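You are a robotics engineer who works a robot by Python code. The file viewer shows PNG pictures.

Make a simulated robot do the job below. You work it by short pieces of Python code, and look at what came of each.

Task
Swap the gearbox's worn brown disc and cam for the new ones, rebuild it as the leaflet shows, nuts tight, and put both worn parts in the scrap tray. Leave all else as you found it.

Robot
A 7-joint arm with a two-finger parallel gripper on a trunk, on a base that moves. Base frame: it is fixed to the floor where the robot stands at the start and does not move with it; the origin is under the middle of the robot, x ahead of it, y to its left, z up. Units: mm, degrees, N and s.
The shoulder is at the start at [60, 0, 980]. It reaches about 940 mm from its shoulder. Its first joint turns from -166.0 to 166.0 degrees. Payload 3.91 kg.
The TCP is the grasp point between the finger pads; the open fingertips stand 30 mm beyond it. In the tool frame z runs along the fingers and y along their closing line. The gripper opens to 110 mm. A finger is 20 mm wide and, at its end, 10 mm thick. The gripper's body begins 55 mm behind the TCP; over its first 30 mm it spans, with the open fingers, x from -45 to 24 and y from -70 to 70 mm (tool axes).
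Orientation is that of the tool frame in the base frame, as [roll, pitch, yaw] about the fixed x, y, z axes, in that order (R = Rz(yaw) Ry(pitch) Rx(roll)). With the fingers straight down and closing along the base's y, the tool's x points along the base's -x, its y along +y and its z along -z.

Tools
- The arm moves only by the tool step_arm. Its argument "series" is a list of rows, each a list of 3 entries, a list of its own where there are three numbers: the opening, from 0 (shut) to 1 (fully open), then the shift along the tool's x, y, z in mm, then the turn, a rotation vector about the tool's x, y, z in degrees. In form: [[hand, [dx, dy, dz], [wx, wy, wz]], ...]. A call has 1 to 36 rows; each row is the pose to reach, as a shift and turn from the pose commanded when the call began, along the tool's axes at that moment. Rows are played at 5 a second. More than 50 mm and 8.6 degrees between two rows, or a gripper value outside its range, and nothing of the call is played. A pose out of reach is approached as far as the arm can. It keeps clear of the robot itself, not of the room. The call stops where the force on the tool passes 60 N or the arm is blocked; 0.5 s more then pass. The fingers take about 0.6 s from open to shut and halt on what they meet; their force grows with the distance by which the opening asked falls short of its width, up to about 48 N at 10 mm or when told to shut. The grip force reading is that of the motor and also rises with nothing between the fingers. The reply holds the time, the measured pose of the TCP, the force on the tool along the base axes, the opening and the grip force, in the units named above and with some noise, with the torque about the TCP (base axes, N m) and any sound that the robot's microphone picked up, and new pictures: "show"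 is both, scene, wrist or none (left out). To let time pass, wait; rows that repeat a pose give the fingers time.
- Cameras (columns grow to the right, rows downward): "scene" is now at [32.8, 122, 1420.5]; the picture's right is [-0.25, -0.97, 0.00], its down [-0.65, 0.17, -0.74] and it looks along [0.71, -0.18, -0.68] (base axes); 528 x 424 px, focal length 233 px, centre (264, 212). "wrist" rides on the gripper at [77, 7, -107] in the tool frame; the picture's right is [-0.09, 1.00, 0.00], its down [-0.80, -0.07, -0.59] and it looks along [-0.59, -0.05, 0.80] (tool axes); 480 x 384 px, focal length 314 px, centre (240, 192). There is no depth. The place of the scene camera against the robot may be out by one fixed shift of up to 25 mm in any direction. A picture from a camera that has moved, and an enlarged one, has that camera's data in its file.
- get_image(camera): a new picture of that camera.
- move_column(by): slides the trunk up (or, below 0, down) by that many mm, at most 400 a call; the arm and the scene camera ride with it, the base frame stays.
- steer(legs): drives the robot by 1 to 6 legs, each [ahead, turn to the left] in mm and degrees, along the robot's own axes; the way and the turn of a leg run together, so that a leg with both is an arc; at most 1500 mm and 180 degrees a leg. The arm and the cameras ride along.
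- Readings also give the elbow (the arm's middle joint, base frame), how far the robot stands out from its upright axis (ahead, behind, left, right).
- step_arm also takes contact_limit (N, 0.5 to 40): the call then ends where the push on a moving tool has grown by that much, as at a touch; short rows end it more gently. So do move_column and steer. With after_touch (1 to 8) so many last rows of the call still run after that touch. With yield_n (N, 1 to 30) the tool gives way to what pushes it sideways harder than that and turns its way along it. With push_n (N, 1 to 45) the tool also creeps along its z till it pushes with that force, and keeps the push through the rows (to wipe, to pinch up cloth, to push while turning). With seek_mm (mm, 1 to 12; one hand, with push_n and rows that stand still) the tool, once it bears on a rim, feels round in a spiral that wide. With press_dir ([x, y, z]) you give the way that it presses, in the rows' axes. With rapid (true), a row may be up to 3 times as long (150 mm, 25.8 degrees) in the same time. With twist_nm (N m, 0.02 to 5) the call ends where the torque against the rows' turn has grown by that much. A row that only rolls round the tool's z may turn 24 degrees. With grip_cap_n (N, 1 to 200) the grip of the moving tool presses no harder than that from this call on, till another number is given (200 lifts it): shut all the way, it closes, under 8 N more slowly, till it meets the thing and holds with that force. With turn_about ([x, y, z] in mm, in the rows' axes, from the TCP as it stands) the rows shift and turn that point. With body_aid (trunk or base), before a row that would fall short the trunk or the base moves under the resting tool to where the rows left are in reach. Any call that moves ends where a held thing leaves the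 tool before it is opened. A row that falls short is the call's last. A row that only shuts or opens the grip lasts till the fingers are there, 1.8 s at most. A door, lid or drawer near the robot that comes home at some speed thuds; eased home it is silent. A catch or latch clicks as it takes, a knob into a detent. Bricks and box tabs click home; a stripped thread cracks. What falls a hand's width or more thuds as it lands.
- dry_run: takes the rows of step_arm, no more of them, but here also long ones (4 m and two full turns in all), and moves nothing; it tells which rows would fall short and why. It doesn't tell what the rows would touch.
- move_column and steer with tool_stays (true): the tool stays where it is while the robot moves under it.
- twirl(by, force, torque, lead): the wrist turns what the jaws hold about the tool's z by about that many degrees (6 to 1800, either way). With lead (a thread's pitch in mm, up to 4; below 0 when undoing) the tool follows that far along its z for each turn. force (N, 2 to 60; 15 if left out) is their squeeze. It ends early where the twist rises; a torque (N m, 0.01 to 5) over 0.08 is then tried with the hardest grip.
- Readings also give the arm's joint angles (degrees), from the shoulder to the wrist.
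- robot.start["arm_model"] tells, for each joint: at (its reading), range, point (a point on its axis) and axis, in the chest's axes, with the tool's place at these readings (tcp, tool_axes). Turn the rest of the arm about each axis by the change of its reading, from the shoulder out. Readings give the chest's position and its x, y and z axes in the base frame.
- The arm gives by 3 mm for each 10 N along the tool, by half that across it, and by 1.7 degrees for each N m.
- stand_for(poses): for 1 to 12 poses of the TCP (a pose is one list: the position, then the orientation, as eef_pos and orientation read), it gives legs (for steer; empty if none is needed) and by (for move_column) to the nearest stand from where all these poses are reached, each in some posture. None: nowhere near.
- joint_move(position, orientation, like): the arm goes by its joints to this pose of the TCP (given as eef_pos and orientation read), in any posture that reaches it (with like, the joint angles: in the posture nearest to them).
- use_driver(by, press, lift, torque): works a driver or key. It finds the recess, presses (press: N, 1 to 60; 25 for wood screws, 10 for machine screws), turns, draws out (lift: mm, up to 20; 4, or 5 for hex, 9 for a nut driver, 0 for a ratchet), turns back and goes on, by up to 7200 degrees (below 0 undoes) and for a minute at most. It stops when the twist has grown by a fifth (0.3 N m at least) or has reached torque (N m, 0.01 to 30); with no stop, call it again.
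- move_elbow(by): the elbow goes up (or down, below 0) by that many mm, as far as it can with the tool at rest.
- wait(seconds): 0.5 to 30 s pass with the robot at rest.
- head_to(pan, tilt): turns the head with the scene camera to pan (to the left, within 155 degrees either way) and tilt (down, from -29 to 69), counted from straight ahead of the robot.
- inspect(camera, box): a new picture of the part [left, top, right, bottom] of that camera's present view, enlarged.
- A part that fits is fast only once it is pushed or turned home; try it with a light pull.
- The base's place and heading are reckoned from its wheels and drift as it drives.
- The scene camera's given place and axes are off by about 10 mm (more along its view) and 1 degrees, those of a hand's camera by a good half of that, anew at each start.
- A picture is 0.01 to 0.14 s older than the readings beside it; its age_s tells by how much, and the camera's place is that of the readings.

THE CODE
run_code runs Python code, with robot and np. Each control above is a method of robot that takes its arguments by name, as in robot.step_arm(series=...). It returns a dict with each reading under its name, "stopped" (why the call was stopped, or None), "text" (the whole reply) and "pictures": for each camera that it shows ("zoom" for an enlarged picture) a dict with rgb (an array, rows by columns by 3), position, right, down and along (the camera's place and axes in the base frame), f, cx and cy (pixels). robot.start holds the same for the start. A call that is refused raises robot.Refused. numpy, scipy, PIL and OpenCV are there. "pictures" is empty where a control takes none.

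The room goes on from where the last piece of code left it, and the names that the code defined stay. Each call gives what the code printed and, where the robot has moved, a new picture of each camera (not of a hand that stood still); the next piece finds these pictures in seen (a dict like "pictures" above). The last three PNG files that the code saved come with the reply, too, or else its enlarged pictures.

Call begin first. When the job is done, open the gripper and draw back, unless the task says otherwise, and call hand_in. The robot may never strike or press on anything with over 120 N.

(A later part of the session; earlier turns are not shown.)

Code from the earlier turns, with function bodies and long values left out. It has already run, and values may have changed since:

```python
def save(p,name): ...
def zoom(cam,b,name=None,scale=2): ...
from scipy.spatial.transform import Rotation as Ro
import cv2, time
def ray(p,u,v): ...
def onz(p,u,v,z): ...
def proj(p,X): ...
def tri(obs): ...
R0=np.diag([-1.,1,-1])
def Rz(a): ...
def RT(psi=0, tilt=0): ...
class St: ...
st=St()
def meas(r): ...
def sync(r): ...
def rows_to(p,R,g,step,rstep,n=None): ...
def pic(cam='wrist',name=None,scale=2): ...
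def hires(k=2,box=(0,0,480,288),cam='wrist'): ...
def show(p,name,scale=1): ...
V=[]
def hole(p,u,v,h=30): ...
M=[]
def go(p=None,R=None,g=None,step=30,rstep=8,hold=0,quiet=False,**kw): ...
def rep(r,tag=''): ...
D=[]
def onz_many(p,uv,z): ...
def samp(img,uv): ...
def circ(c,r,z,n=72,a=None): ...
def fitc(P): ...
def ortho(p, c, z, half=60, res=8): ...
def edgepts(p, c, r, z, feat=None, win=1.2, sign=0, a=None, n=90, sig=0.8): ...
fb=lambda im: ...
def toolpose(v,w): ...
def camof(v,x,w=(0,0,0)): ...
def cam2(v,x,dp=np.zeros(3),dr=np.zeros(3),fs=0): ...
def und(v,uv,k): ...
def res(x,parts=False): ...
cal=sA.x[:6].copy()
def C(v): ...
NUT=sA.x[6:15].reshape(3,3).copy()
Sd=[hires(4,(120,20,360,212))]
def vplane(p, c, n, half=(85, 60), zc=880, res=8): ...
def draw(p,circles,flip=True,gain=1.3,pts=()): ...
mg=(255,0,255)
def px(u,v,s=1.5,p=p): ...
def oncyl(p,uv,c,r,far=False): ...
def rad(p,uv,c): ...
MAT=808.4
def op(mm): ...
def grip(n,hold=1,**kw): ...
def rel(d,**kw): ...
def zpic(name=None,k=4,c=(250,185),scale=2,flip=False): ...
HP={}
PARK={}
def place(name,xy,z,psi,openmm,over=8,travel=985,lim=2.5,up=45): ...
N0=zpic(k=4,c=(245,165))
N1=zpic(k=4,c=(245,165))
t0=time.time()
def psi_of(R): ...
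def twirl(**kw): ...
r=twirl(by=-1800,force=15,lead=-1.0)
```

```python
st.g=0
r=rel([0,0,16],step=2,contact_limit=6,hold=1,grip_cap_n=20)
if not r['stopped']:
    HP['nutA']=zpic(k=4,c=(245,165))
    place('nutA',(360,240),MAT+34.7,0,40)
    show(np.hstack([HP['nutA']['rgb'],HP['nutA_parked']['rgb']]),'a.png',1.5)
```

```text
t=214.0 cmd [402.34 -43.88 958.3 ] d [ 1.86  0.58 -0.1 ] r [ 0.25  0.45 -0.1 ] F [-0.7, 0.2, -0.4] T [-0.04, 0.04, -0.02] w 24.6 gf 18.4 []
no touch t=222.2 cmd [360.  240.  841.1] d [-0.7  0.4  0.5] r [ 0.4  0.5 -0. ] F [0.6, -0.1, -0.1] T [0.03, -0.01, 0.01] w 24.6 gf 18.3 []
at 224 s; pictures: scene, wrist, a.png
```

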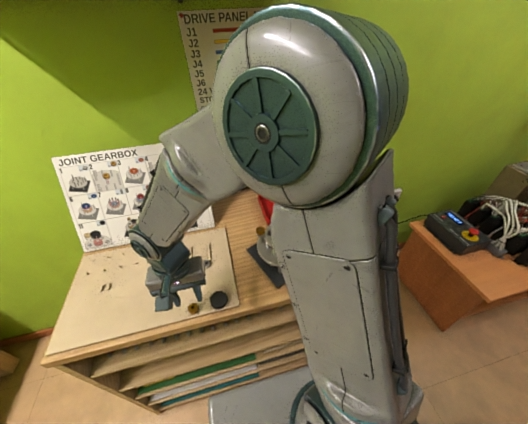

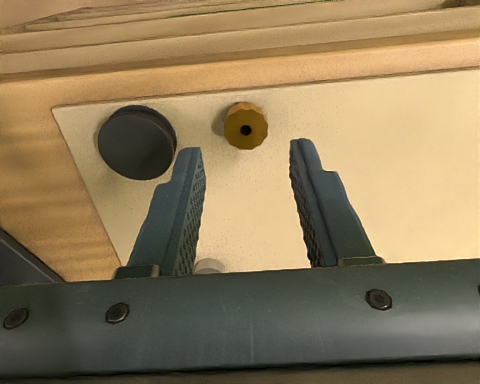

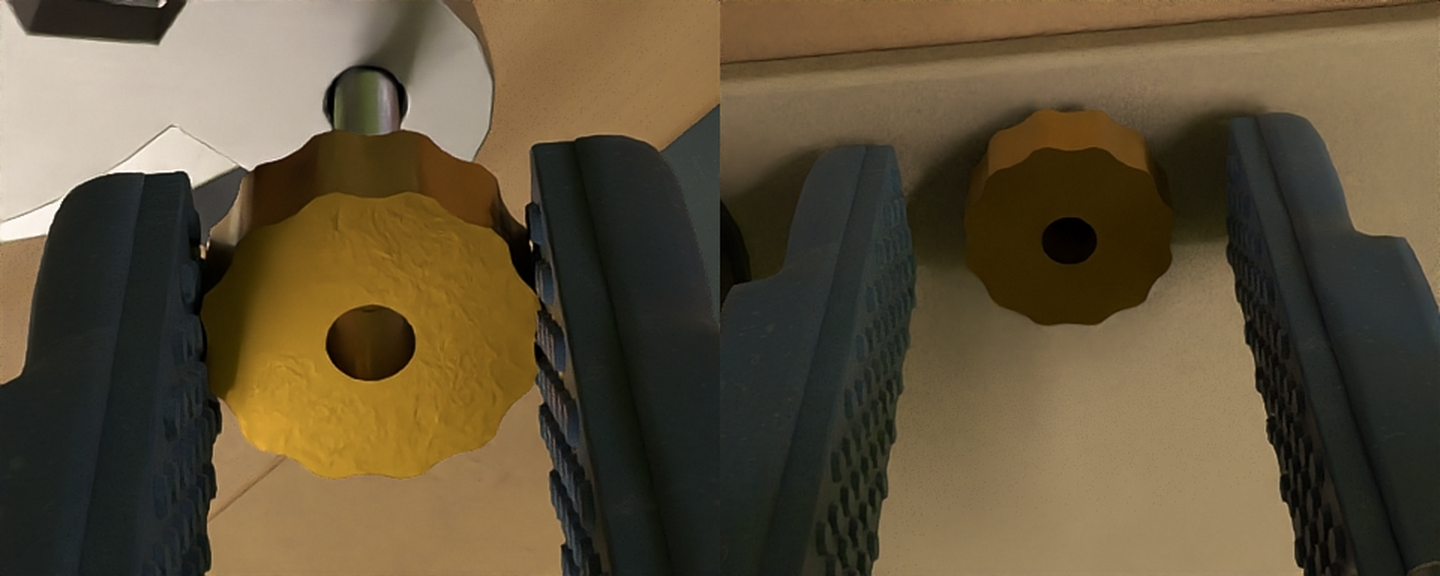

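```python
d0=np.mean([v['tp']-v['cmd'] for v in V+M+D+Sd],0); r0=np.mean([Ro.from_matrix(v['tR']@v['cR'].T).as_rotvec() for v in V+M+D+Sd],0); print(d0,np.degrees(r0))
def skew(a): return np.array([[0,-a[2],a[1]],[a[2],0,-a[0]],[-a[1],a[0],0]])
st.P=np.diag([4.,4,4]+[np.radians(1)**2]*3)
RM=np.diag([.75**2]*3+[np.radians(.13)**2]*3)
def kupd(r):
    p,R=meas(r)
    y=np.r_[p-d0-st.p,Ro.from_matrix(R@st.R.T).as_rotvec()]
    K=st.P@np.linalg.inv(st.P+RM); e=K@y; st.P=(np.eye(6)-K)@st.P
    st.p=st.p+e[:3]; st.R=Ro.from_rotvec(e[3:]).as_matrix()@st.R
def lost(pos=(2,2,2),rot=1.0):
    st.P=st.P+np.diag(np.r_[np.array(pos,float)**2,[np.radians(rot)**2]*3])
def go(p=None,R=None,g=None,step=30,rstep=8,hold=0,quiet=False,upd=None,**kw):
    p=st.p.copy() if p is None else np.asarray(p,float); R=st.Rw if R is None else R; g=st.g if g is None else g
    st.Rw=R
    rows=rows_to(p,R,g,step,rstep)
    if len(rows)+hold>36:
        n=len(rows); k=30
        pm=st.p+(p-st.p)*k/n; Rm=st.R@Ro.from_rotvec(rows[k-1][2],degrees=True).as_matrix()
        r=go(pm,Rm,g,step*1.001,rstep*1.001,0,True,upd=False,**kw)
        if r['stopped']: return r
        return go(p,R,g,step,rstep,hold,quiet,upd,**kw)
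    rows+= [rows[-1]]*hold
    p0=st.p.copy(); dR=Ro.from_matrix(st.R.T@R).magnitude()
    r=robot.step_arm(series=rows,**kw); st.last=r; st.g=g
    if r['stopped']:
        if "on the row's line" in r['stopped'] and np.linalg.norm(p-st.p)>0.01 and dR<0.01:
            u=(p-st.p)/np.linalg.norm(p-st.p); st.p=st.p+u*(u@(meas(r)[0]-d0-st.p)); st.P[:3,:3]+=np.outer(u,u)*0.8
        else: sync(r); st.p=st.p-d0; lost((1,1,1),0.3)
    else: st.p=p.copy(); st.R=R.copy()
    F=np.eye(6); F[:3,3:]=-skew(st.p-p0); st.P=F@st.P@F.T+np.diag([.0004]*3+[np.radians(.003)**2]*3)
    if not quiet or r['stopped']: rep(r)
    if upd is None: upd=np.linalg.norm(p-p0)>9 and not r['stopped'] and np.linalg.norm(r['ft_force'])<2.5 and 'contact_limit' not in kw
    if upd: kupd(r)
    return r
def rep(r,tag=''):
    p,R=meas(r)
    e=Ro.from_matrix(R@st.R.T).as_rotvec(degrees=True)
    skip=('clock','eef_pos','orientation','ft_force','ft_torque','width','grasp_force','joint angles','elbow','trunk travel left (down, up)','robot x, y, heading','stands out','chest position','chest axes','head pan, tilt',"joints allow a turn about the tool's z of")
    extra=[l.replace("the force on the tool changed by as much as was asked; the commanded pose now lies on the row's line, as far along as the tool got",'TOUCH') for l in r['text'].split('\n') if l.split(':')[0] not in skip]
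    print(tag,'t=%.1f'%r['clock'],'cmd',st.p,'d',p-d0-st.p,'r',e,'F',r['ft_force'],'T',r['ft_torque'],'w',r['width'],'gf',r['grasp_force'],extra)
def twirl(**kw):
    r=robot.twirl(**kw); st.last=r
    p,R=meas(r); st.p=np.array([st.p[0],st.p[1],p[2]-d0[2]]); st.R=R; st.Rw=RT(psi_of(R)); lost((.7,.7,.8),0.15)
    st.g=0 if r['grasp_force']>3 else op(r['width'])
    rep(r,'twirl psi=%.1f'%psi_of(R)); return r
def settle(n=4,amp=12):
    p=st.p.copy()
    for i in range(n): go(p+[0,0,amp*((i+1)%2)+ (i if i<n-1 else 0)],quiet=True,hold=1)
st.Rw=RT(0)
kupd(st.last)
go([360,240,940],hold=1);go([380,200,980],hold=1);go([440,100,985],hold=1);go([NUT[1][0],NUT[1][1],990],RT(-140),g=op(38),hold=1);go([NUT[1][0],NUT[1][1],975],hold=1);go([NUT[1][0],NUT[1][1],960],hold=1)
print(np.sqrt(np.diag(st.P))*[1,1,1,57,57,57])
r=go([NUT[1][0],NUT[1][1],934.7],step=8,contact_limit=5,hold=2)
p=zpic(k=4,c=(245,165)); show(draw(C(p),[(NUT[1],12.6,913.9,mg),(NUT[1],3,913.9,mg)],flip=False),'b.png',2)
```

```text
[ 0.51  0.35 -0.05] [-0.05  0.06 -0.01]
 t=225.1 cmd [360. 240. 940.] d [0.09 0.65 0.75] r [-0.3  0.3  0.2] F [0.9, 0.5, 0.3] T [-0.03, 0.04, -0.03] w 40.0 gf 0.0 []
 t=226.2 cmd [380. 200. 980.] d [ 2.09  0.25 -1.85] r [-0.2  0.1  0.1] F [0.2, -0.3, -1.5] T [0.03, -0.02, -0.03] w 40.0 gf 0.1 []
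 t=227.5 cmd [440. 100. 985.] d [-0.81 -0.35 -1.35] r [-0.2  0.1  0.1] F [0.4, 0.2, 0.1] T [-0.03, -0.03, 0.02] w 40.0 gf 0.0 []
 t=231.7 cmd [488.74  29.51 990.  ] d [-0.64 -1.56 -1.45] r [ 0.06 -0.08 -0.2 ] F [0.2, -1.0, -0.3] T [0.02, 0.01, -0.01] w 38.8 gf 0.1 []
 t=232.4 cmd [488.74  29.51 975.  ] d [-0.74 -0.36 -1.15] r [ 0.06 -0.08 -0.1 ] F [0.5, -0.3, 0.3] T [-0.02, 0.02, 0.01] w 38.8 gf 0.0 []
 t=233.1 cmd [488.74  29.51 960.  ] d [-0.54 -1.56  0.45] r [ 0.06 -0.08 -0.1 ] F [0.0, -0.6, 0.4] T [0.01, -0.01, -0.01] w 38.8 gf 0.0 []
[0.29 0.29 0.3  0.05 0.05 0.05]
 t=234.7 cmd [488.74  29.51 934.7 ] d [-0.44  0.34  0.15] r [ 0.06 -0.08 -0.1 ] F [0.6, 0.2, 0.0] T [0.0, 0.0, -0.01] w 38.8 gf 0.0 ['mean force: [-0.24, 0.01, -0.3]']
at 235 s; pictures: scene, wrist, b.png
```

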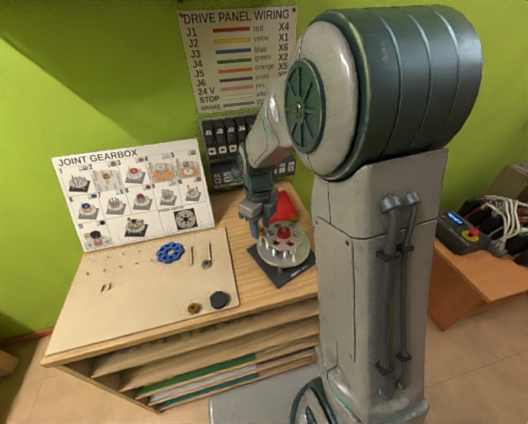

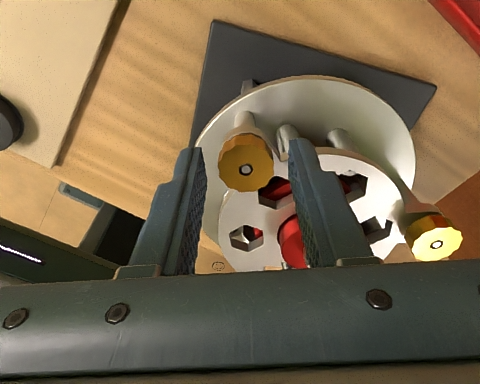

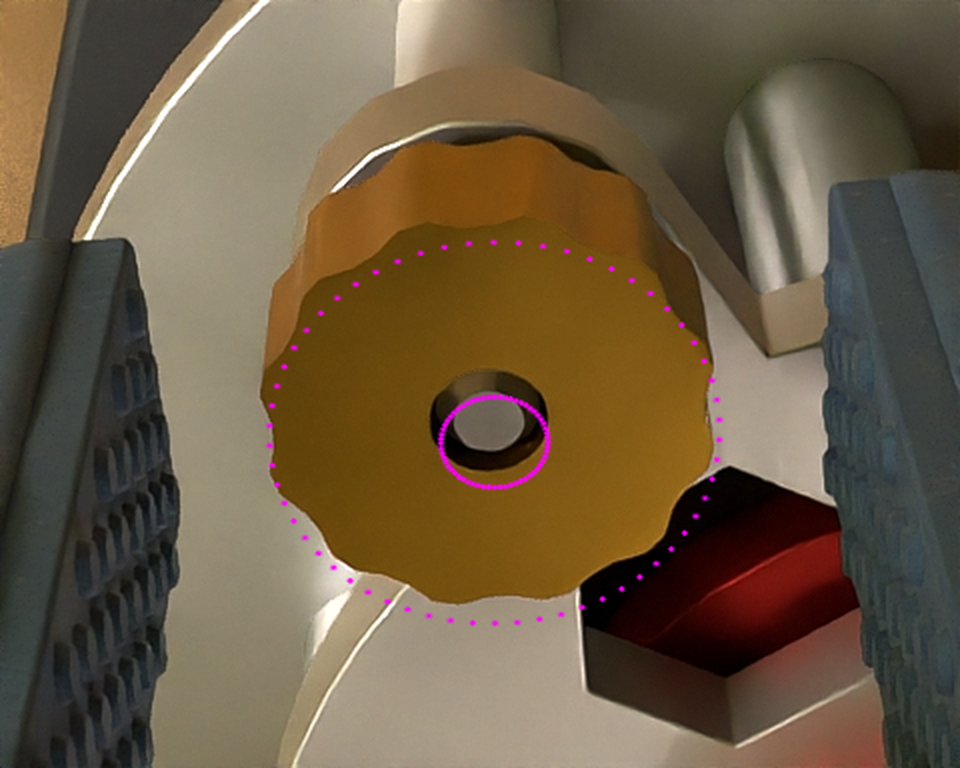

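```python
fy=lambda im: im[...,0]+im[...,1]-1.5*im[...,2]
def findcirc(p,c,r,z,feat=None,sign=0,wins=(2.0,1.0,0.6),a=None):
    c=np.array(c[:2],float)
    for w in wins:
        uv,X,s=edgepts(p,c,r,z,feat,w,sign,a=a); f=fitc(X); c=f[:2]
        if abs(f[2]-r)<0.5*w: r=f[2]
    return f,float(np.median(abs(np.linalg.norm(X[:,:2]-c,axis=1)-f[2])))
def Cc(v): return camof(v,cal,(0,0,0))
def nutpos(z=913.9,c=None):
    p=Cc(zpic(k=4,c=(245,165)))
    o,_=hole(p,*proj(p,[st.p[0],st.p[1],z]),h=60) if c is None else (c,0)
    X=onz(p,o[0],o[1],z)
    f,e=findcirc(p,X,3.3,z,fy,1,(0.8,0.5))
    loc=st.R.T@(np.r_[f[:2],z]-st.p)
    print('nut',f,e,'tool',loc); return f,p
f1,p1=nutpos()
go(R=RT(-50),hold=2,quiet=True); f2,p2=nutpos()
go(R=RT(40),hold=2,quiet=True); f3,p3=nutpos()
go(R=RT(130),hold=2,quiet=True); f4,p4=nutpos()
print(np.mean([f1,f2,f3,f4],0))
```

```text
nut [489.69  30.44   3.31] 0.020121575286499827 tool [ 1.33 -0.09 20.8 ]
nut [488.86  31.02   3.29] 0.017528968381067322 tool [ 1.08  1.07 20.8 ]
nut [489.15  29.76   3.33] 0.019511042819606805 tool [-0.48 -0.07 20.8 ]
nut [489.24  29.77   3.3 ] 0.020084122852684683 tool [ 0.12 -0.55 20.8 ]
[489.24  30.25   3.31]
at 244 s; pictures: scene, wrist, 221_zoom.png, 223_zoom.png, 225_zoom.png
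```

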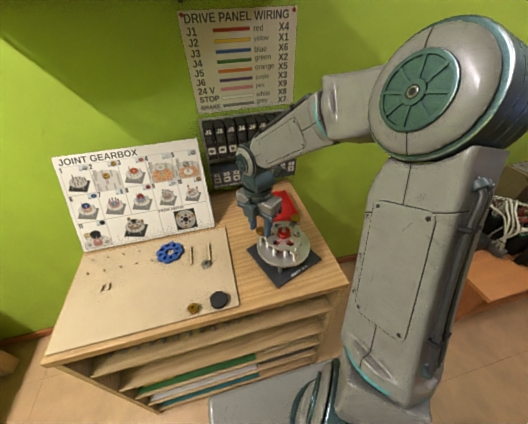

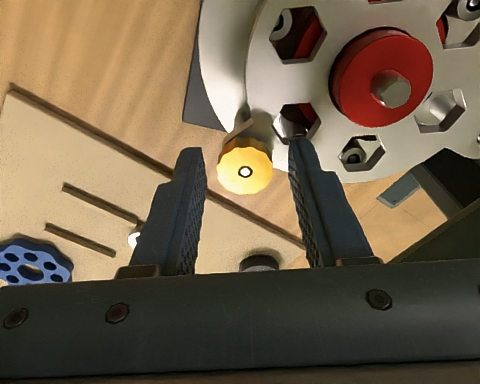

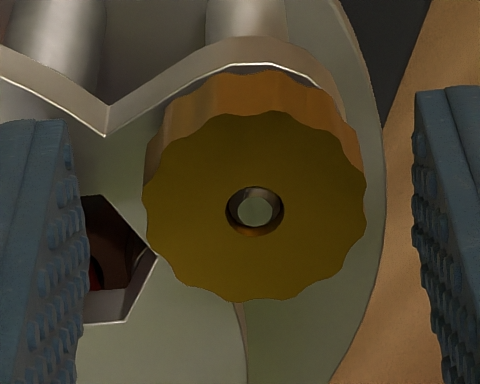

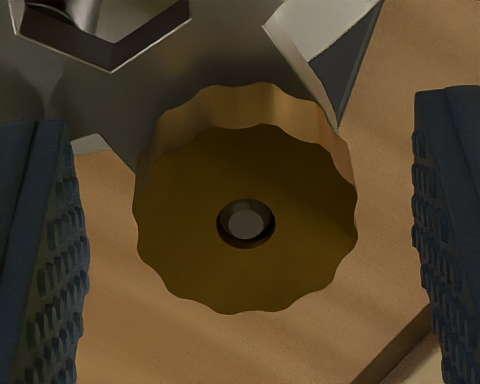

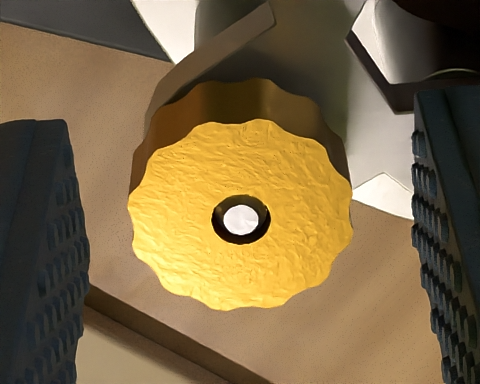

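```python
go([489.24,30.25,934.5],RT(-120),hold=1,quiet=True)
r=twirl(by=-1800,force=20,lead=-1.0,torque=0.5)
if not r['stopped']: r=twirl(by=-1800,force=20,lead=-1.0)
p=zpic('a.png',k=4,c=(245,165))
```

```text
twirl psi=-139.5 t=312.4 cmd [489.24  30.25 937.25] d [-0.25 -0.6   0.  ] r [0. 0. 0.] F [1.2, -0.3, -0.1] T [-0.03, -0.01, 0.04] w 39.1 gf 0.0 ['mean force: [0.07, -0.03, 0.4]', 'fingers rolled: -880.0', 'strokes: 6']
twirl psi=-149.5 t=365.1 cmd [489.24  30.25 943.95] d [0.85 0.3  0.  ] r [0. 0. 0.] F [0.3, 0.4, -0.6] T [0.0, -0.01, -0.02] w 24.8 gf 16.8 ['fingers rolled: -710.0', 'strokes: 5', 'stopped: it has come off its thread and is still held']
at 365 s; pictures: scene, wrist, a.png
```

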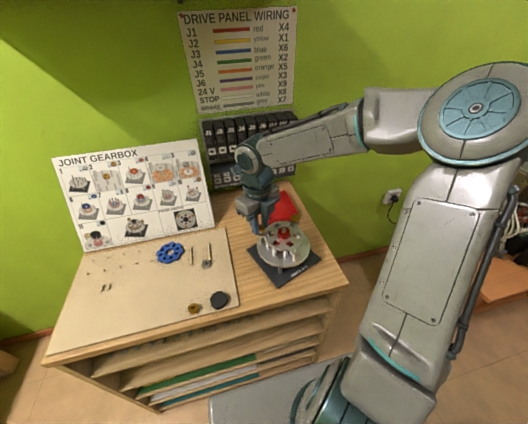

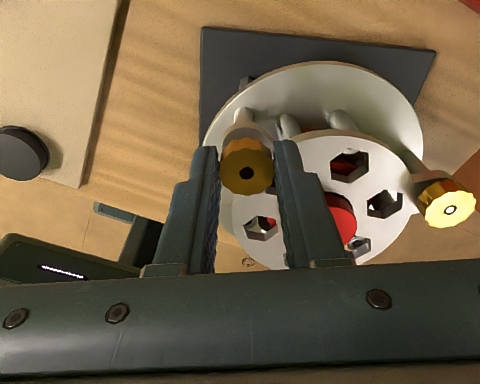

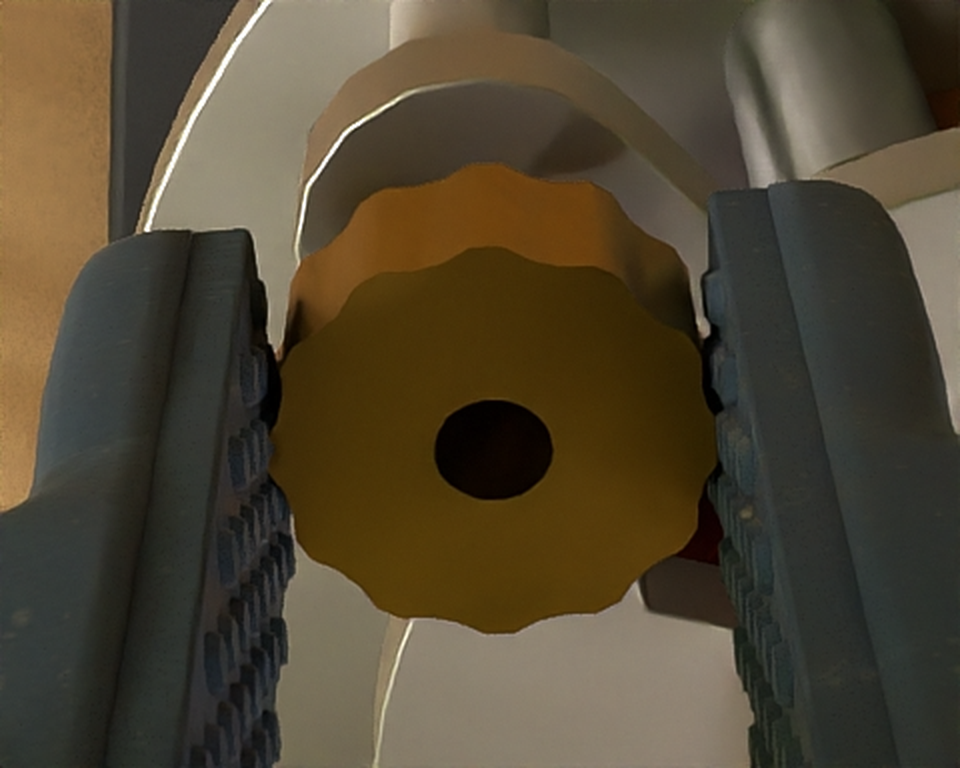

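```python
print(st.last['elbow'],st.last['joint angles'])
r=rel([0,0,16],step=2,contact_limit=6,hold=1,grip_cap_n=20)
def place(name,xy,z,psi,openmm,over=8,travel=985,lim=2.5,up=45,under=4,k=2.5):
    go([st.p[0],st.p[1],max(travel,st.p[2])],quiet=True,hold=1)
    go([xy[0],xy[1],max(travel,st.p[2])],RT(psi),quiet=True,hold=1)
    go([xy[0],xy[1],z+over+30],quiet=True,step=25,hold=1)
    go([xy[0],xy[1],z+over],quiet=True,step=15,hold=1)
    r=go([xy[0],xy[1],z-under],step=1.5,contact_limit=lim,hold=1,quiet=True)
    if not r['stopped']: rep(r,'no touch')
    PARK[name]=(st.p.copy(),psi)
    go(g=op(openmm),hold=1,quiet=True)
    HP[name+'_parked']=zpic(k=k)
    rel([0,0,up],step=12,quiet=True,hold=1)
if not r['stopped']:
    HP['nutB']=zpic(k=4,c=(245,165))
    rel([0,0,25],hold=1)
    r=robot.move_elbow(by=150); st.last=r; print(r['elbow'],r['joint angles']); lost((.5,.5,.5),.1); rep(r)
    place('nutB',(360,295),MAT+34.0,0,40)
    show(np.hstack([HP['nutB']['rgb'],HP['nutB_parked']['rgb']]),'a.png',1.5)
print(st.last['elbow'],st.last['joint angles'])
```

```text
[225.0, -161.3, 1282.7] [52.8, 35.9, 75.7, 114.0, -40.3, 62.7, -169.6]
 t=367.5 cmd [489.24  30.25 959.95] d [ 1.45 -1.   -0.3 ] r [0.22 0.02 0.2 ] F [0.2, -0.4, -0.4] T [0.01, 0.02, -0.01] w 24.8 gf 17.2 []
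 t=368.3 cmd [489.24  30.25 984.95] d [ 0.35  0.7  -1.4 ] r [0.17 0.1  0.2 ] F [0.4, 0.5, -1.1] T [0.0, -0.01, 0.04] w 24.8 gf 17.0 []
[217.2, -163.9, 1288.0] [56.2, 35.2, 81.6, 110.4, -37.6, 68.7, -171.4]
 t=369.1 cmd [489.49  30.68 983.96] d [ 0.1   0.27 -0.4 ] r [0.05 0.02 0.05] F [0.0, -0.8, 0.1] T [-0.03, 0.0, 0.01] w 24.8 gf 17.1 ['out of reach, approached as far as the arm can: row 1']
no touch t=376.0 cmd [360.  295.  838.4] d [  77.59 -162.55  129.95] r [  0.19  -0.74 -98.4 ] F [-0.2, -0.3, -1.3] T [0.01, 0.01, -0.01] w 24.8 gf 17.0 ['out of reach, approached as far as the arm can: row 6 (row 6: joint 6, 7 at its end (1 is at the shoulder); short by 3.0 mm and 1.0 degrees)']
[396.6, -173.6, 1042.0] [32.2, 84.0, 121.8, 115.4, -70.0, 115.8, -172.2]
at 378 s; pictures: scene, wrist, a.png
```

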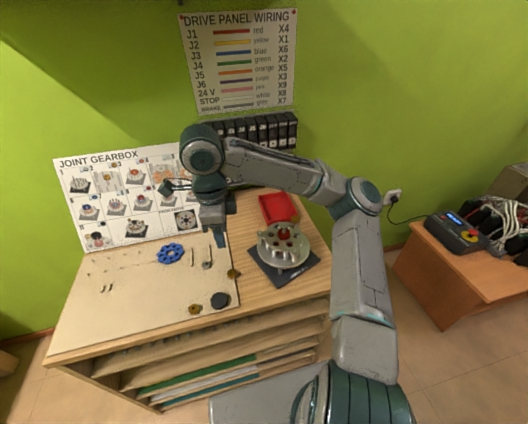

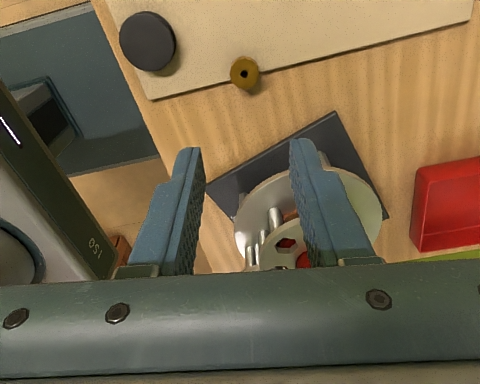

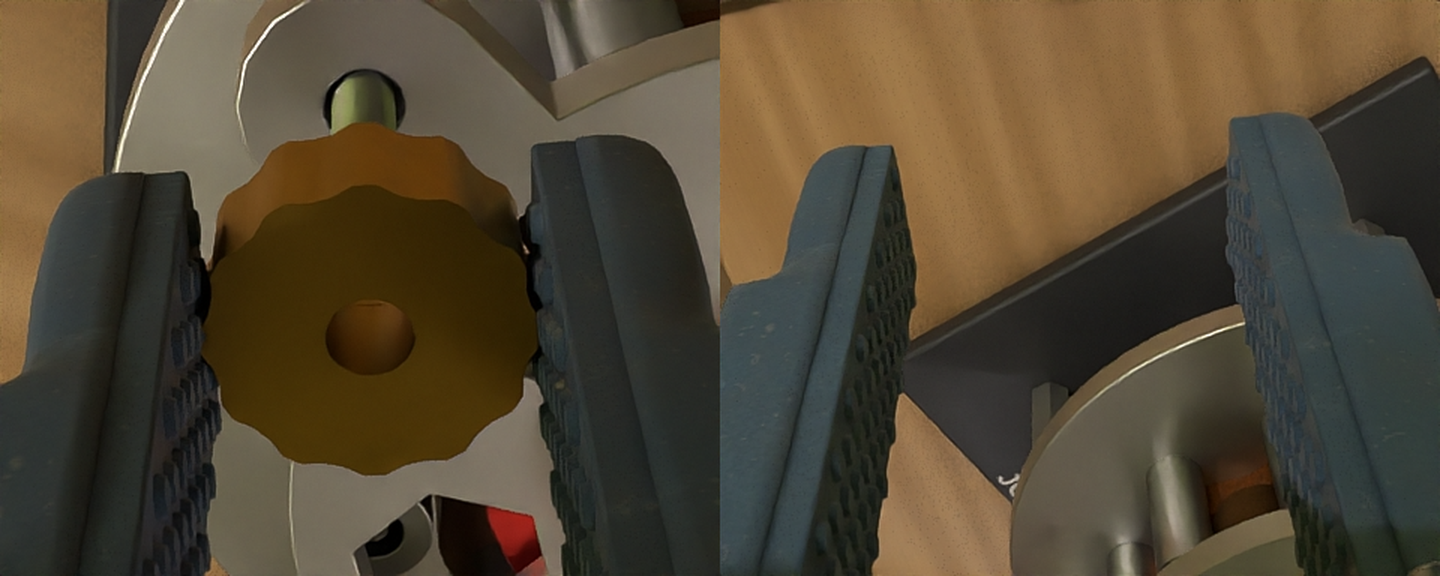

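```python
r=robot.wait(seconds=0.5); print(r['text'])
r=robot.move_column(by=100); print(r['text'])
```

```text
clock: 378.3
eef_pos: [434.8, 135.7, 1002.4]
orientation: [179.4, 0.3, 81.6]
ft_force: [-0.1, -0.4, 0.2]
mean force: [0.16, 0.22, 0.2]
ft_torque: [0.03, 0.02, 0.01]
width: 39.9
grasp_force: 0.1
joint angles: [32.2, 83.9, 121.8, 115.4, -70.0, 115.7, -172.2]
elbow: [396.6, -173.6, 1042.0]
trunk travel left (down, up): [-427.0, 183.0]
robot x, y, heading: [0.3, 0.6, -0.1]
stands out: [496.0, 250.0, 258.0, 258.0]
chest position: [-0.0, 0.6, 984.7]
chest axes: [[1.0, 0.0, -0.0001], [0.0, 1.0, 0.0], [0.0001, 0.0, 1.0]]
head pan, tilt: [-14.4, 42.5]
clock: 380.1
eef_pos: [433.4, 135.9, 1101.9]
orientation: [179.4, 0.3, 81.6]
ft_force: [0.0, -0.9, 0.8]
ft_torque: [0.03, 0.01, 0.0]
width: 39.9
grasp_force: 0.1
joint angles: [32.6, 83.0, 121.4, 115.2, -69.4, 115.0, -172.7]
elbow: [390.8, -174.2, 1147.0]
trunk travel left (down, up): [-527.0, 83.0]
robot x, y, heading: [0.3, 0.6, -0.1]
stands out: [495.0, 250.0, 258.0, 258.0]
chest position: [0.5, 1.3, 1082.0]
chest axes: [[1.0, 0.0, -0.0001], [0.0, 1.0, -0.0001], [0.0001, 0.0001, 1.0]]
head pan, tilt: [-14.4, 42.5]
at 380 s; pictures: scene, wrist
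```

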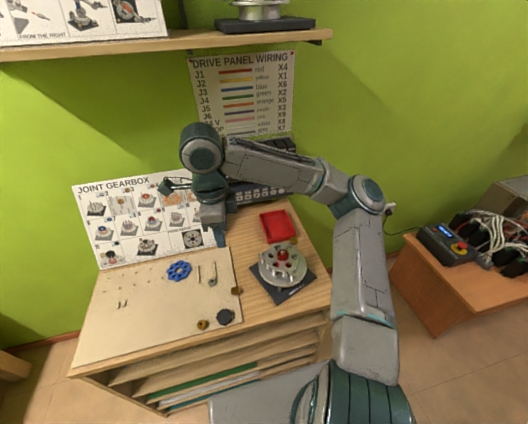

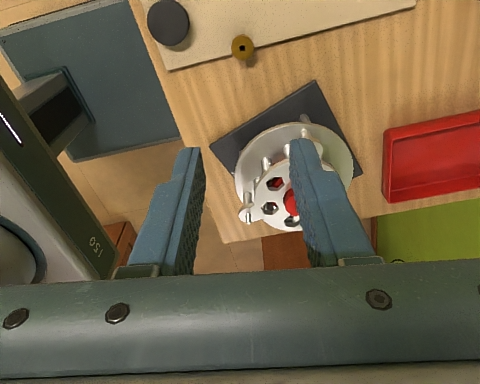

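```python
sync(r); st.Rw=st.R; lost()
def chk(r):
    if 'out of reach' in r['text'] or 'short by' in r['text']:
        print(r['text']); sync(r); st.Rw=st.R; lost(); raise RuntimeError('move fell short')
def room(r=None):
    r=r or st.last
    return r['joint angles'][6]
_go1=go
def go(p=None,R=None,g=None,step=30,rstep=8,hold=0,quiet=False,upd=None,**kw):
    p=st.p.copy() if p is None else np.asarray(p,float); R=st.Rw if R is None else R; g=st.g if g is None else g
    # choose the way round that keeps joint 7 inside its range
    dpsi=(psi_of(R)-psi_of(st.R)+180)%360-180
    j7=st.last['joint angles'][6]
    if abs(dpsi)>5:
        daz=np.degrees(np.arctan2(p[1],p[0]-60)-np.arctan2(st.p[1],st.p[0]-60))
        if abs(j7-dpsi+daz)>165: raise RuntimeError('wrist would hit its limit: j7=%.0f dpsi=%.0f'%(j7,dpsi))
    st.Rw=R
    rows=rows_to(p,R,g,step,rstep)
    if len(rows)+hold>36:
        n=len(rows); k=30
        pm=st.p+(p-st.p)*k/n; Rm=st.R@Ro.from_rotvec(rows[k-1][2],degrees=True).as_matrix()
        r=go(pm,Rm,g,step*1.001,rstep*1.001,0,True,upd=False,**kw)
        if r['stopped']: return r
        return go(p,R,g,step,rstep,hold,quiet,upd,**kw)
    rows+= [rows[-1]]*hold
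    p0=st.p.copy(); dR=Ro.from_matrix(st.R.T@R).magnitude()
    r=robot.step_arm(series=rows,**kw); st.last=r; st.g=g
    chk(r)
    if r['stopped']:
        if "on the row's line" in r['stopped'] and np.linalg.norm(p-st.p)>0.01 and dR<0.01:
            u=(p-st.p)/np.linalg.norm(p-st.p); st.p=st.p+u*(u@(meas(r)[0]-d0-st.p)); st.P[:3,:3]+=np.outer(u,u)*0.8
        else: sync(r); st.p=st.p-d0; lost((1,1,1),0.3)
        if 'contact_limit' not in kw and 'twist_nm' not in kw:
            rep(r); raise RuntimeError('unexpected stop')
    else:
        st.p=p.copy(); st.R=R.copy()
        if np.linalg.norm(meas(r)[0]-p)>8 and 'push_n' not in kw:
            rep(r); sync(r); lost(); raise RuntimeError('far from the commanded pose')
    F=np.eye(6); F[:3,3:]=-skew(st.p-p0); st.P=F@st.P@F.T+np.diag([.0004]*3+[np.radians(.003)**2]*3)
    if not quiet or r['stopped']: rep(r)
    if upd is None: upd=np.linalg.norm(p-p0)>9 and not r['stopped'] and np.linalg.norm(r['ft_force'])<2.5 and 'contact_limit' not in kw
    if upd: kupd(r)
    return r
st.last=r; st.g=op(40)
r=go([433,136,1102],RT(170),hold=1); print(r['joint angles'],r['elbow'])
r=go([433,136,1102],RT(80),hold=1); print(r['joint angles'],r['elbow'])
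r=go([433,136,1102],RT(0),hold=1); print(r['joint angles'],r['elbow'])
```

```text
t=382.9 cmd [ 433.  136. 1102.] d [ 0.09 -0.45  0.25] r [-0.33 -0.14 -0.  ] F [-0.4, -0.1, -0.5] T [0.01, 0.03, 0.02] w 39.9 gf 0.1 []
[44.0, 57.6, 105.1, 114.8, -54.9, 88.9, -95.2] [312.8, -191.6, 1295.4]
 t=385.7 cmd [ 433.  136. 1102.] d [ 0.19 -0.05  1.05] r [-0.29 -0.46 -0.4 ] F [-0.6, 0.0, 0.1] T [0.02, 0.01, -0.02] w 39.9 gf 0.1 []
[48.7, 36.4, 92.8, 115.0, -39.1, 71.8, -20.7] [236.2, -143.9, 1390.1]
 t=388.5 cmd [ 433.  136. 1102.] d [ 0.29 -0.25  0.65] r [-0.3 -0.1 -0.3] F [0.5, 0.6, 0.5] T [0.02, 0.02, 0.0] w 39.9 gf 0.0 []
[44.2, 18.0, 75.2, 114.9, -20.1, 61.9, 40.3] [175.9, -61.7, 1440.3]
at 388 s; pictures: scene, wrist
```

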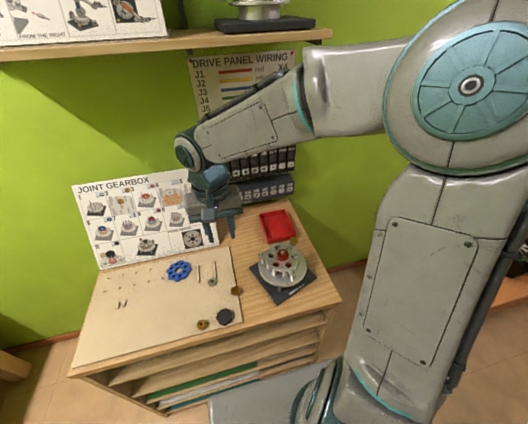

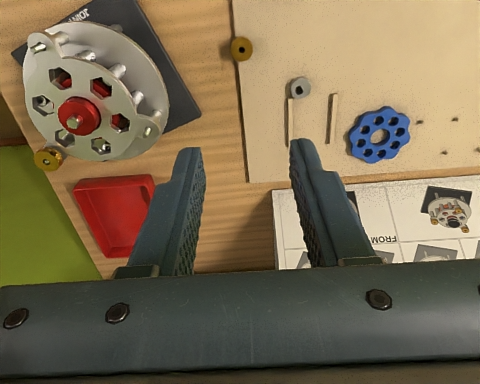

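```python
r=robot.joint_move(position=[433,136,1102],orientation=[180,0,180],like=[-20,12,0,115,0,52,20]); st.last=r; print(r['joint angles'],r['elbow'],r['stopped'])
r=robot.move_column(by=-100); st.last=r; sync(r); st.Rw=RT(0); lost(); print(r['text'])
go([420,136,990],hold=1);go([420,136,960],hold=1);go([425,136,930],hold=1);go([425,136,900],hold=1);go([425,136,880],hold=2)
pB=zpic('a.png',k=3,c=(245,130))
```

```text
[-20.2, 6.3, -0.2, 114.8, 0.0, 59.2, 20.2] [136.0, 27.2, 1456.1] None
clock: 393.2
eef_pos: [433.2, 136.4, 1003.6]
orientation: [-180.0, -0.1, 179.9]
ft_force: [0.5, 0.2, 0.4]
ft_torque: [0.02, -0.02, -0.03]
width: 39.9
grasp_force: 0.1
joint angles: [-21.9, 6.2, -2.1, 114.8, 0.3, 59.2, 19.9]
elbow: [134.0, 26.6, 1354.1]
trunk travel left (down, up): [-427.0, 183.0]
robot x, y, heading: [0.3, 0.6, -0.1]
stands out: [488.0, 250.0, 258.0, 258.0]
chest position: [-0.2, 1.0, 981.2]
chest axes: [[1.0, 0.0, -0.0001], [0.0, 1.0, -0.0001], [0.0001, 0.0001, 1.0]]
head pan, tilt: [-14.4, 42.5]
 t=393.9 cmd [420. 136. 990.] d [-1.51 -0.55 -1.45] r [-0.2 -0.2  0.3] F [-0.5, 0.0, 0.2] T [-0.04, -0.05, 0.0] w 39.9 gf 0.0 []
 t=394.8 cmd [420. 136. 960.] d [ 0.49 -1.15  1.35] r [ 0.5 -0.  -0.2] F [-0.6, 0.8, 0.4] T [0.01, 0.01, -0.01] w 39.9 gf 0.1 []
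 t=395.6 cmd [425. 136. 930.] d [ 0.29 -0.35 -1.95] r [ 0.   0.1 -0.3] F [-0.4, -0.1, 0.7] T [0.0, 0.01, -0.02] w 39.9 gf 0.2 []
 t=396.3 cmd [425. 136. 900.] d [-0.11  0.45 -0.65] r [ 0.   0.1 -0.3] F [0.1, -0.2, 0.3] T [0.02, 0.01, 0.0] w 39.9 gf 0.0 []
 t=397.0 cmd [425. 136. 880.] d [-0.71  0.65 -0.95] r [ 0.   0.1 -0.3] F [0.4, 0.7, -0.3] T [0.02, 0.02, 0.0] w 39.9 gf 0.0 ['mean force: [0.45, 0.19, -0.38]']
at 397 s; pictures: scene, wrist, a.png
```

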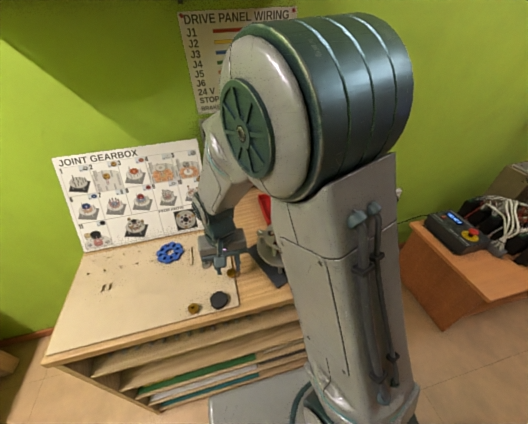

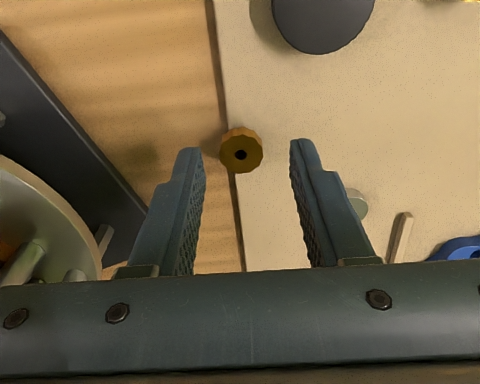

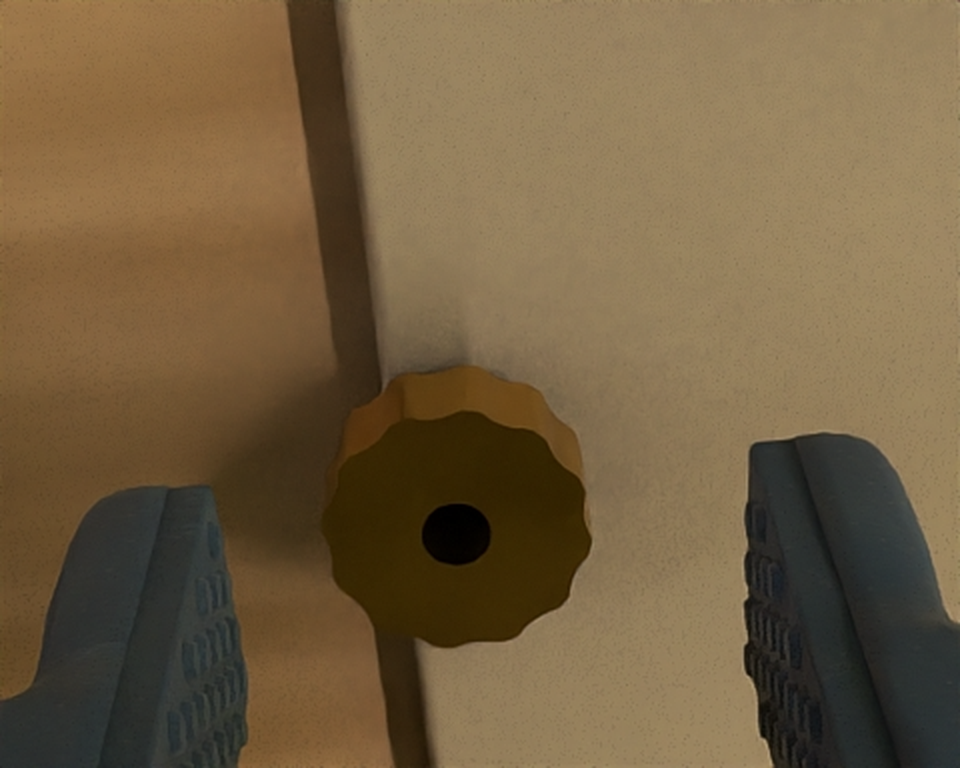

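```python
def nutfind(p,X,z):
    p=Cc(p); o,_=hole(p,*proj(p,[X[0],X[1],z]),h=50); X=onz(p,o[0],o[1],z)
    f,e=findcirc(p,X,3.3,z,fy,1,(0.8,0.5)); return f,e,p
X=onz(Cc(pB),228,267,821.5); f,e,p1=nutfind(pB,X,821.5); print(f,e)
go([f[0],f[1],860],quiet=True,hold=1)
go([f[0],f[1],842.5],step=5,contact_limit=3,hold=2)
pB2=zpic('a.png',k=4,c=(245,165)); f2,e,p2=nutfind(pB2,f,821.5); print(f2,e)
print(tri([(p1,*proj(p1,np.r_[f[:2],821.5])),(p2,*proj(p2,np.r_[f2[:2],821.5]))]))
```

```text
[437.   132.74   3.3 ] 0.022067745648921555
 t=399.1 cmd [437.   132.74 842.5 ] d [-0.3   1.12  0.65] r [-0.1 -0.   0.3] F [-0.3, 0.4, 0.0] T [0.0, -0.04, -0.03] w 39.9 gf 0.0 ['mean force: [-0.1, 0.11, -0.3]']
[435.88 132.59   3.3 ] 0.01988675629413339
(array([446.44, 132.01, 804.64]), [0.042371810273048045, 0.042371810273016924])
at 399 s; pictures: scene, wrist, a.png
```

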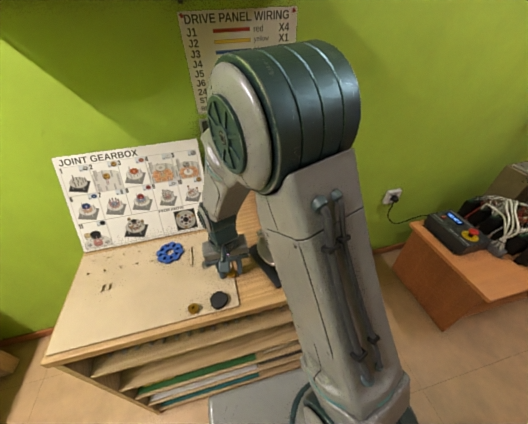

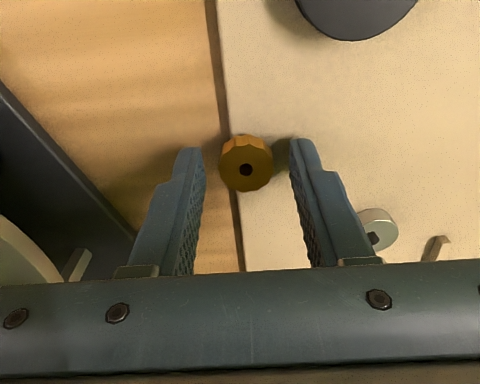

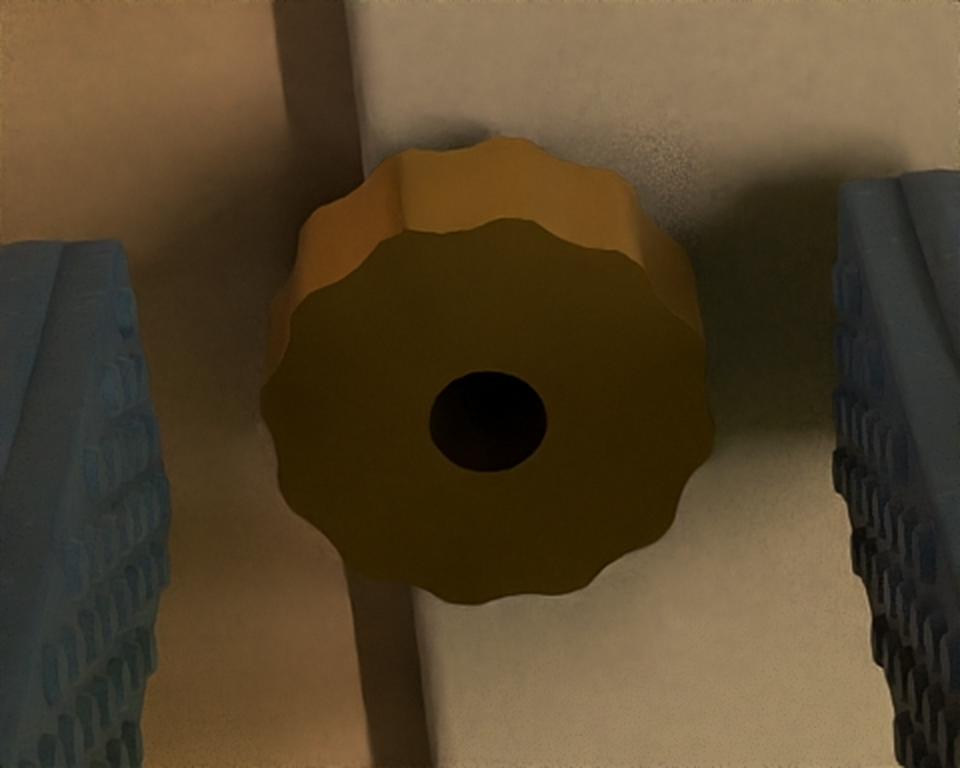

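```python
go([436.3,132.6,841.8],hold=1,quiet=True)
grip(15,hold=2)
rel([0,0,30],step=8,hold=1)
def place(name,xy,z,psi,openmm,over=8,travel=985,lim=2.5,up=45,under=4,k=2.5):
    go([st.p[0],st.p[1],max(travel,st.p[2])],quiet=True,hold=1)
    go([xy[0],xy[1],max(travel,st.p[2])],RT(psi),quiet=True,hold=1)
    if st.p[2]>z+over+40: go([xy[0],xy[1],z+over+30],quiet=True,step=25,hold=1)
    go([xy[0],xy[1],z+over],quiet=True,step=15,hold=1)
    r=go([xy[0],xy[1],z-under],step=1.5,contact_limit=lim,hold=1,quiet=True)
    if not r['stopped']: rep(r,'no touch'); raise RuntimeError('no touch: still holding')
    if st.p[2]>z+3: raise RuntimeError('early touch: still holding')
    PARK[name]=(st.p.copy(),psi)
    go(g=op(openmm),hold=1,quiet=True)
    HP[name+'_parked']=zpic(k=k)
    rel([0,0,up],step=12,quiet=True,hold=1)
place('nutB',(360,295),MAT+33.5,0,40,travel=880)
go([380,200,985],quiet=True,hold=1)
go([NUT[2][0],NUT[2][1],985],RT(-60),quiet=True,hold=1)
go([NUT[2][0],NUT[2][1],960],quiet=True,hold=1)
r=go([NUT[2][0],NUT[2][1],934.5],step=8,contact_limit=5,hold=2)
f1,p1=nutpos()
go(R=RT(30),hold=2,quiet=True); f2,p2=nutpos()
go(R=RT(120),hold=2,quiet=True); f3,p3=nutpos()
print(st.last['joint angles']); show(p3,'a.png')
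```

```text
grip t=401.4 cmd [436.3 132.6 841.8] d [0.59 0.25 0.25] r [-0.1 -0.   0.3] F [0.8, 0.1, -0.4] T [-0.03, 0.01, 0.01] w 25.2 gf 12.6 ['mean force: [-0.11, -0.16, -0.05]']
 t=402.6 cmd [436.3 132.6 871.8] d [0.39 0.45 1.85] r [-0.1 -0.   0.3] F [-0.4, 0.0, 0.0] T [0.02, 0.04, 0.04] w 25.2 gf 12.5 []
 t=407.9 cmd [359.95 295.02 842.54] d [ 0.44 -1.17  0.01] r [-0.09 -0.    0.27] F [0.7, -0.8, 0.9] T [0.01, 0.03, -0.01] w 25.2 gf 13.2 ['stopped in row 8: TOUCH']
 t=416.6 cmd [509.02 -81.95 934.5 ] d [-0.03 -0.09  0.75] r [-0.24  0.21 -0.  ] F [0.2, 0.1, -0.1] T [0.01, -0.01, 0.0] w 40.1 gf 0.1 ['mean force: [0.31, 0.14, -0.05]']
nut [509.34 -82.3    3.3 ] 0.0203794551015124 tool [-0.46  0.1  20.6 ]
nut [508.81 -82.65   3.3 ] 0.02042970445217085 tool [ 0.53 -0.49 20.6 ]
nut [509.92 -82.59   3.27] 0.018317819483946174 tool [ 1.   -0.46 20.6 ]
[22.9, 19.6, 15.1, 109.6, -6.1, 51.7, -124.9]
at 423 s; pictures: scene, wrist, a.png
```

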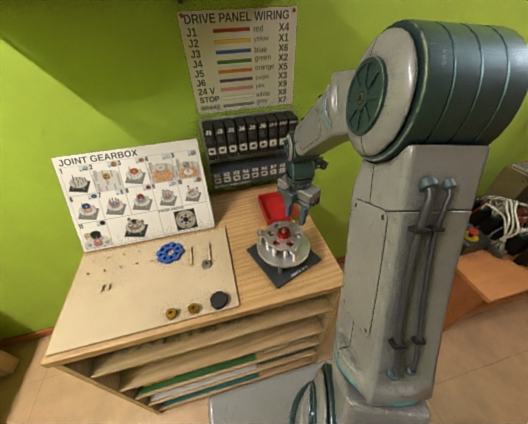

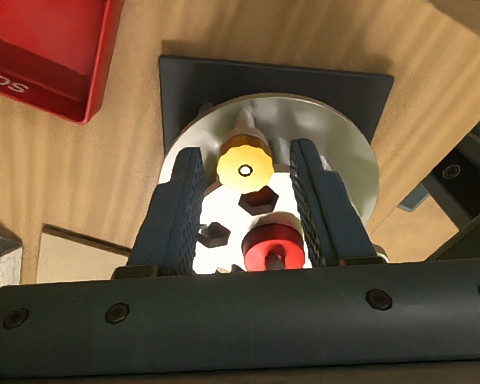

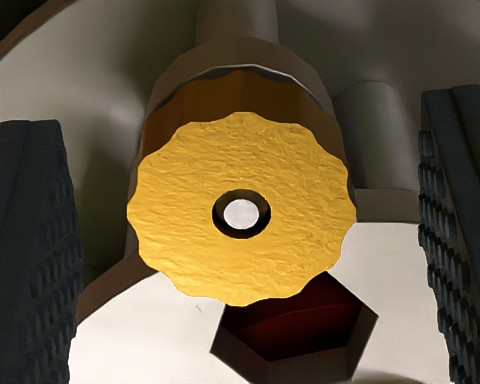

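```python
go(R=RT(30),quiet=True); go([509.5,-82.45,934.5],RT(-60),hold=1,quiet=True)
r=twirl(by=-1800,force=20,lead=-1.0,torque=0.5); print(r['joint angles'])
if not r['stopped']: r=twirl(by=-1800,force=20,lead=-1.0); print(r['joint angles'])
p=zpic('a.png',k=4,c=(245,165))
```

```text
twirl psi=-159.6 t=489.6 cmd [509.5  -82.45 936.15] d [-0.21  0.1   0.  ] r [0. 0. 0.] F [0.5, 0.6, -0.8] T [0.01, 0.03, -0.01] w 38.5 gf 0.0 ['mean force: [0.04, -0.14, -0.06]', 'fingers rolled: -980.0', 'strokes: 6']
[62.8, 40.0, 73.4, 109.2, -43.5, 65.5, -172.5]
twirl psi=-159.2 t=530.2 cmd [509.5  -82.45 942.65] d [0.69 1.4  0.  ] r [0. 0. 0.] F [-0.6, 0.3, -0.4] T [0.0, -0.03, -0.02] w 23.6 gf 17.4 ['fingers rolled: -540.0', 'strokes: 4', 'stopped: it has come off its thread and is still held']
[64.5, 44.2, 78.9, 108.7, -47.9, 69.8, -169.4]
at 530 s; pictures: scene, wrist, a.png
```

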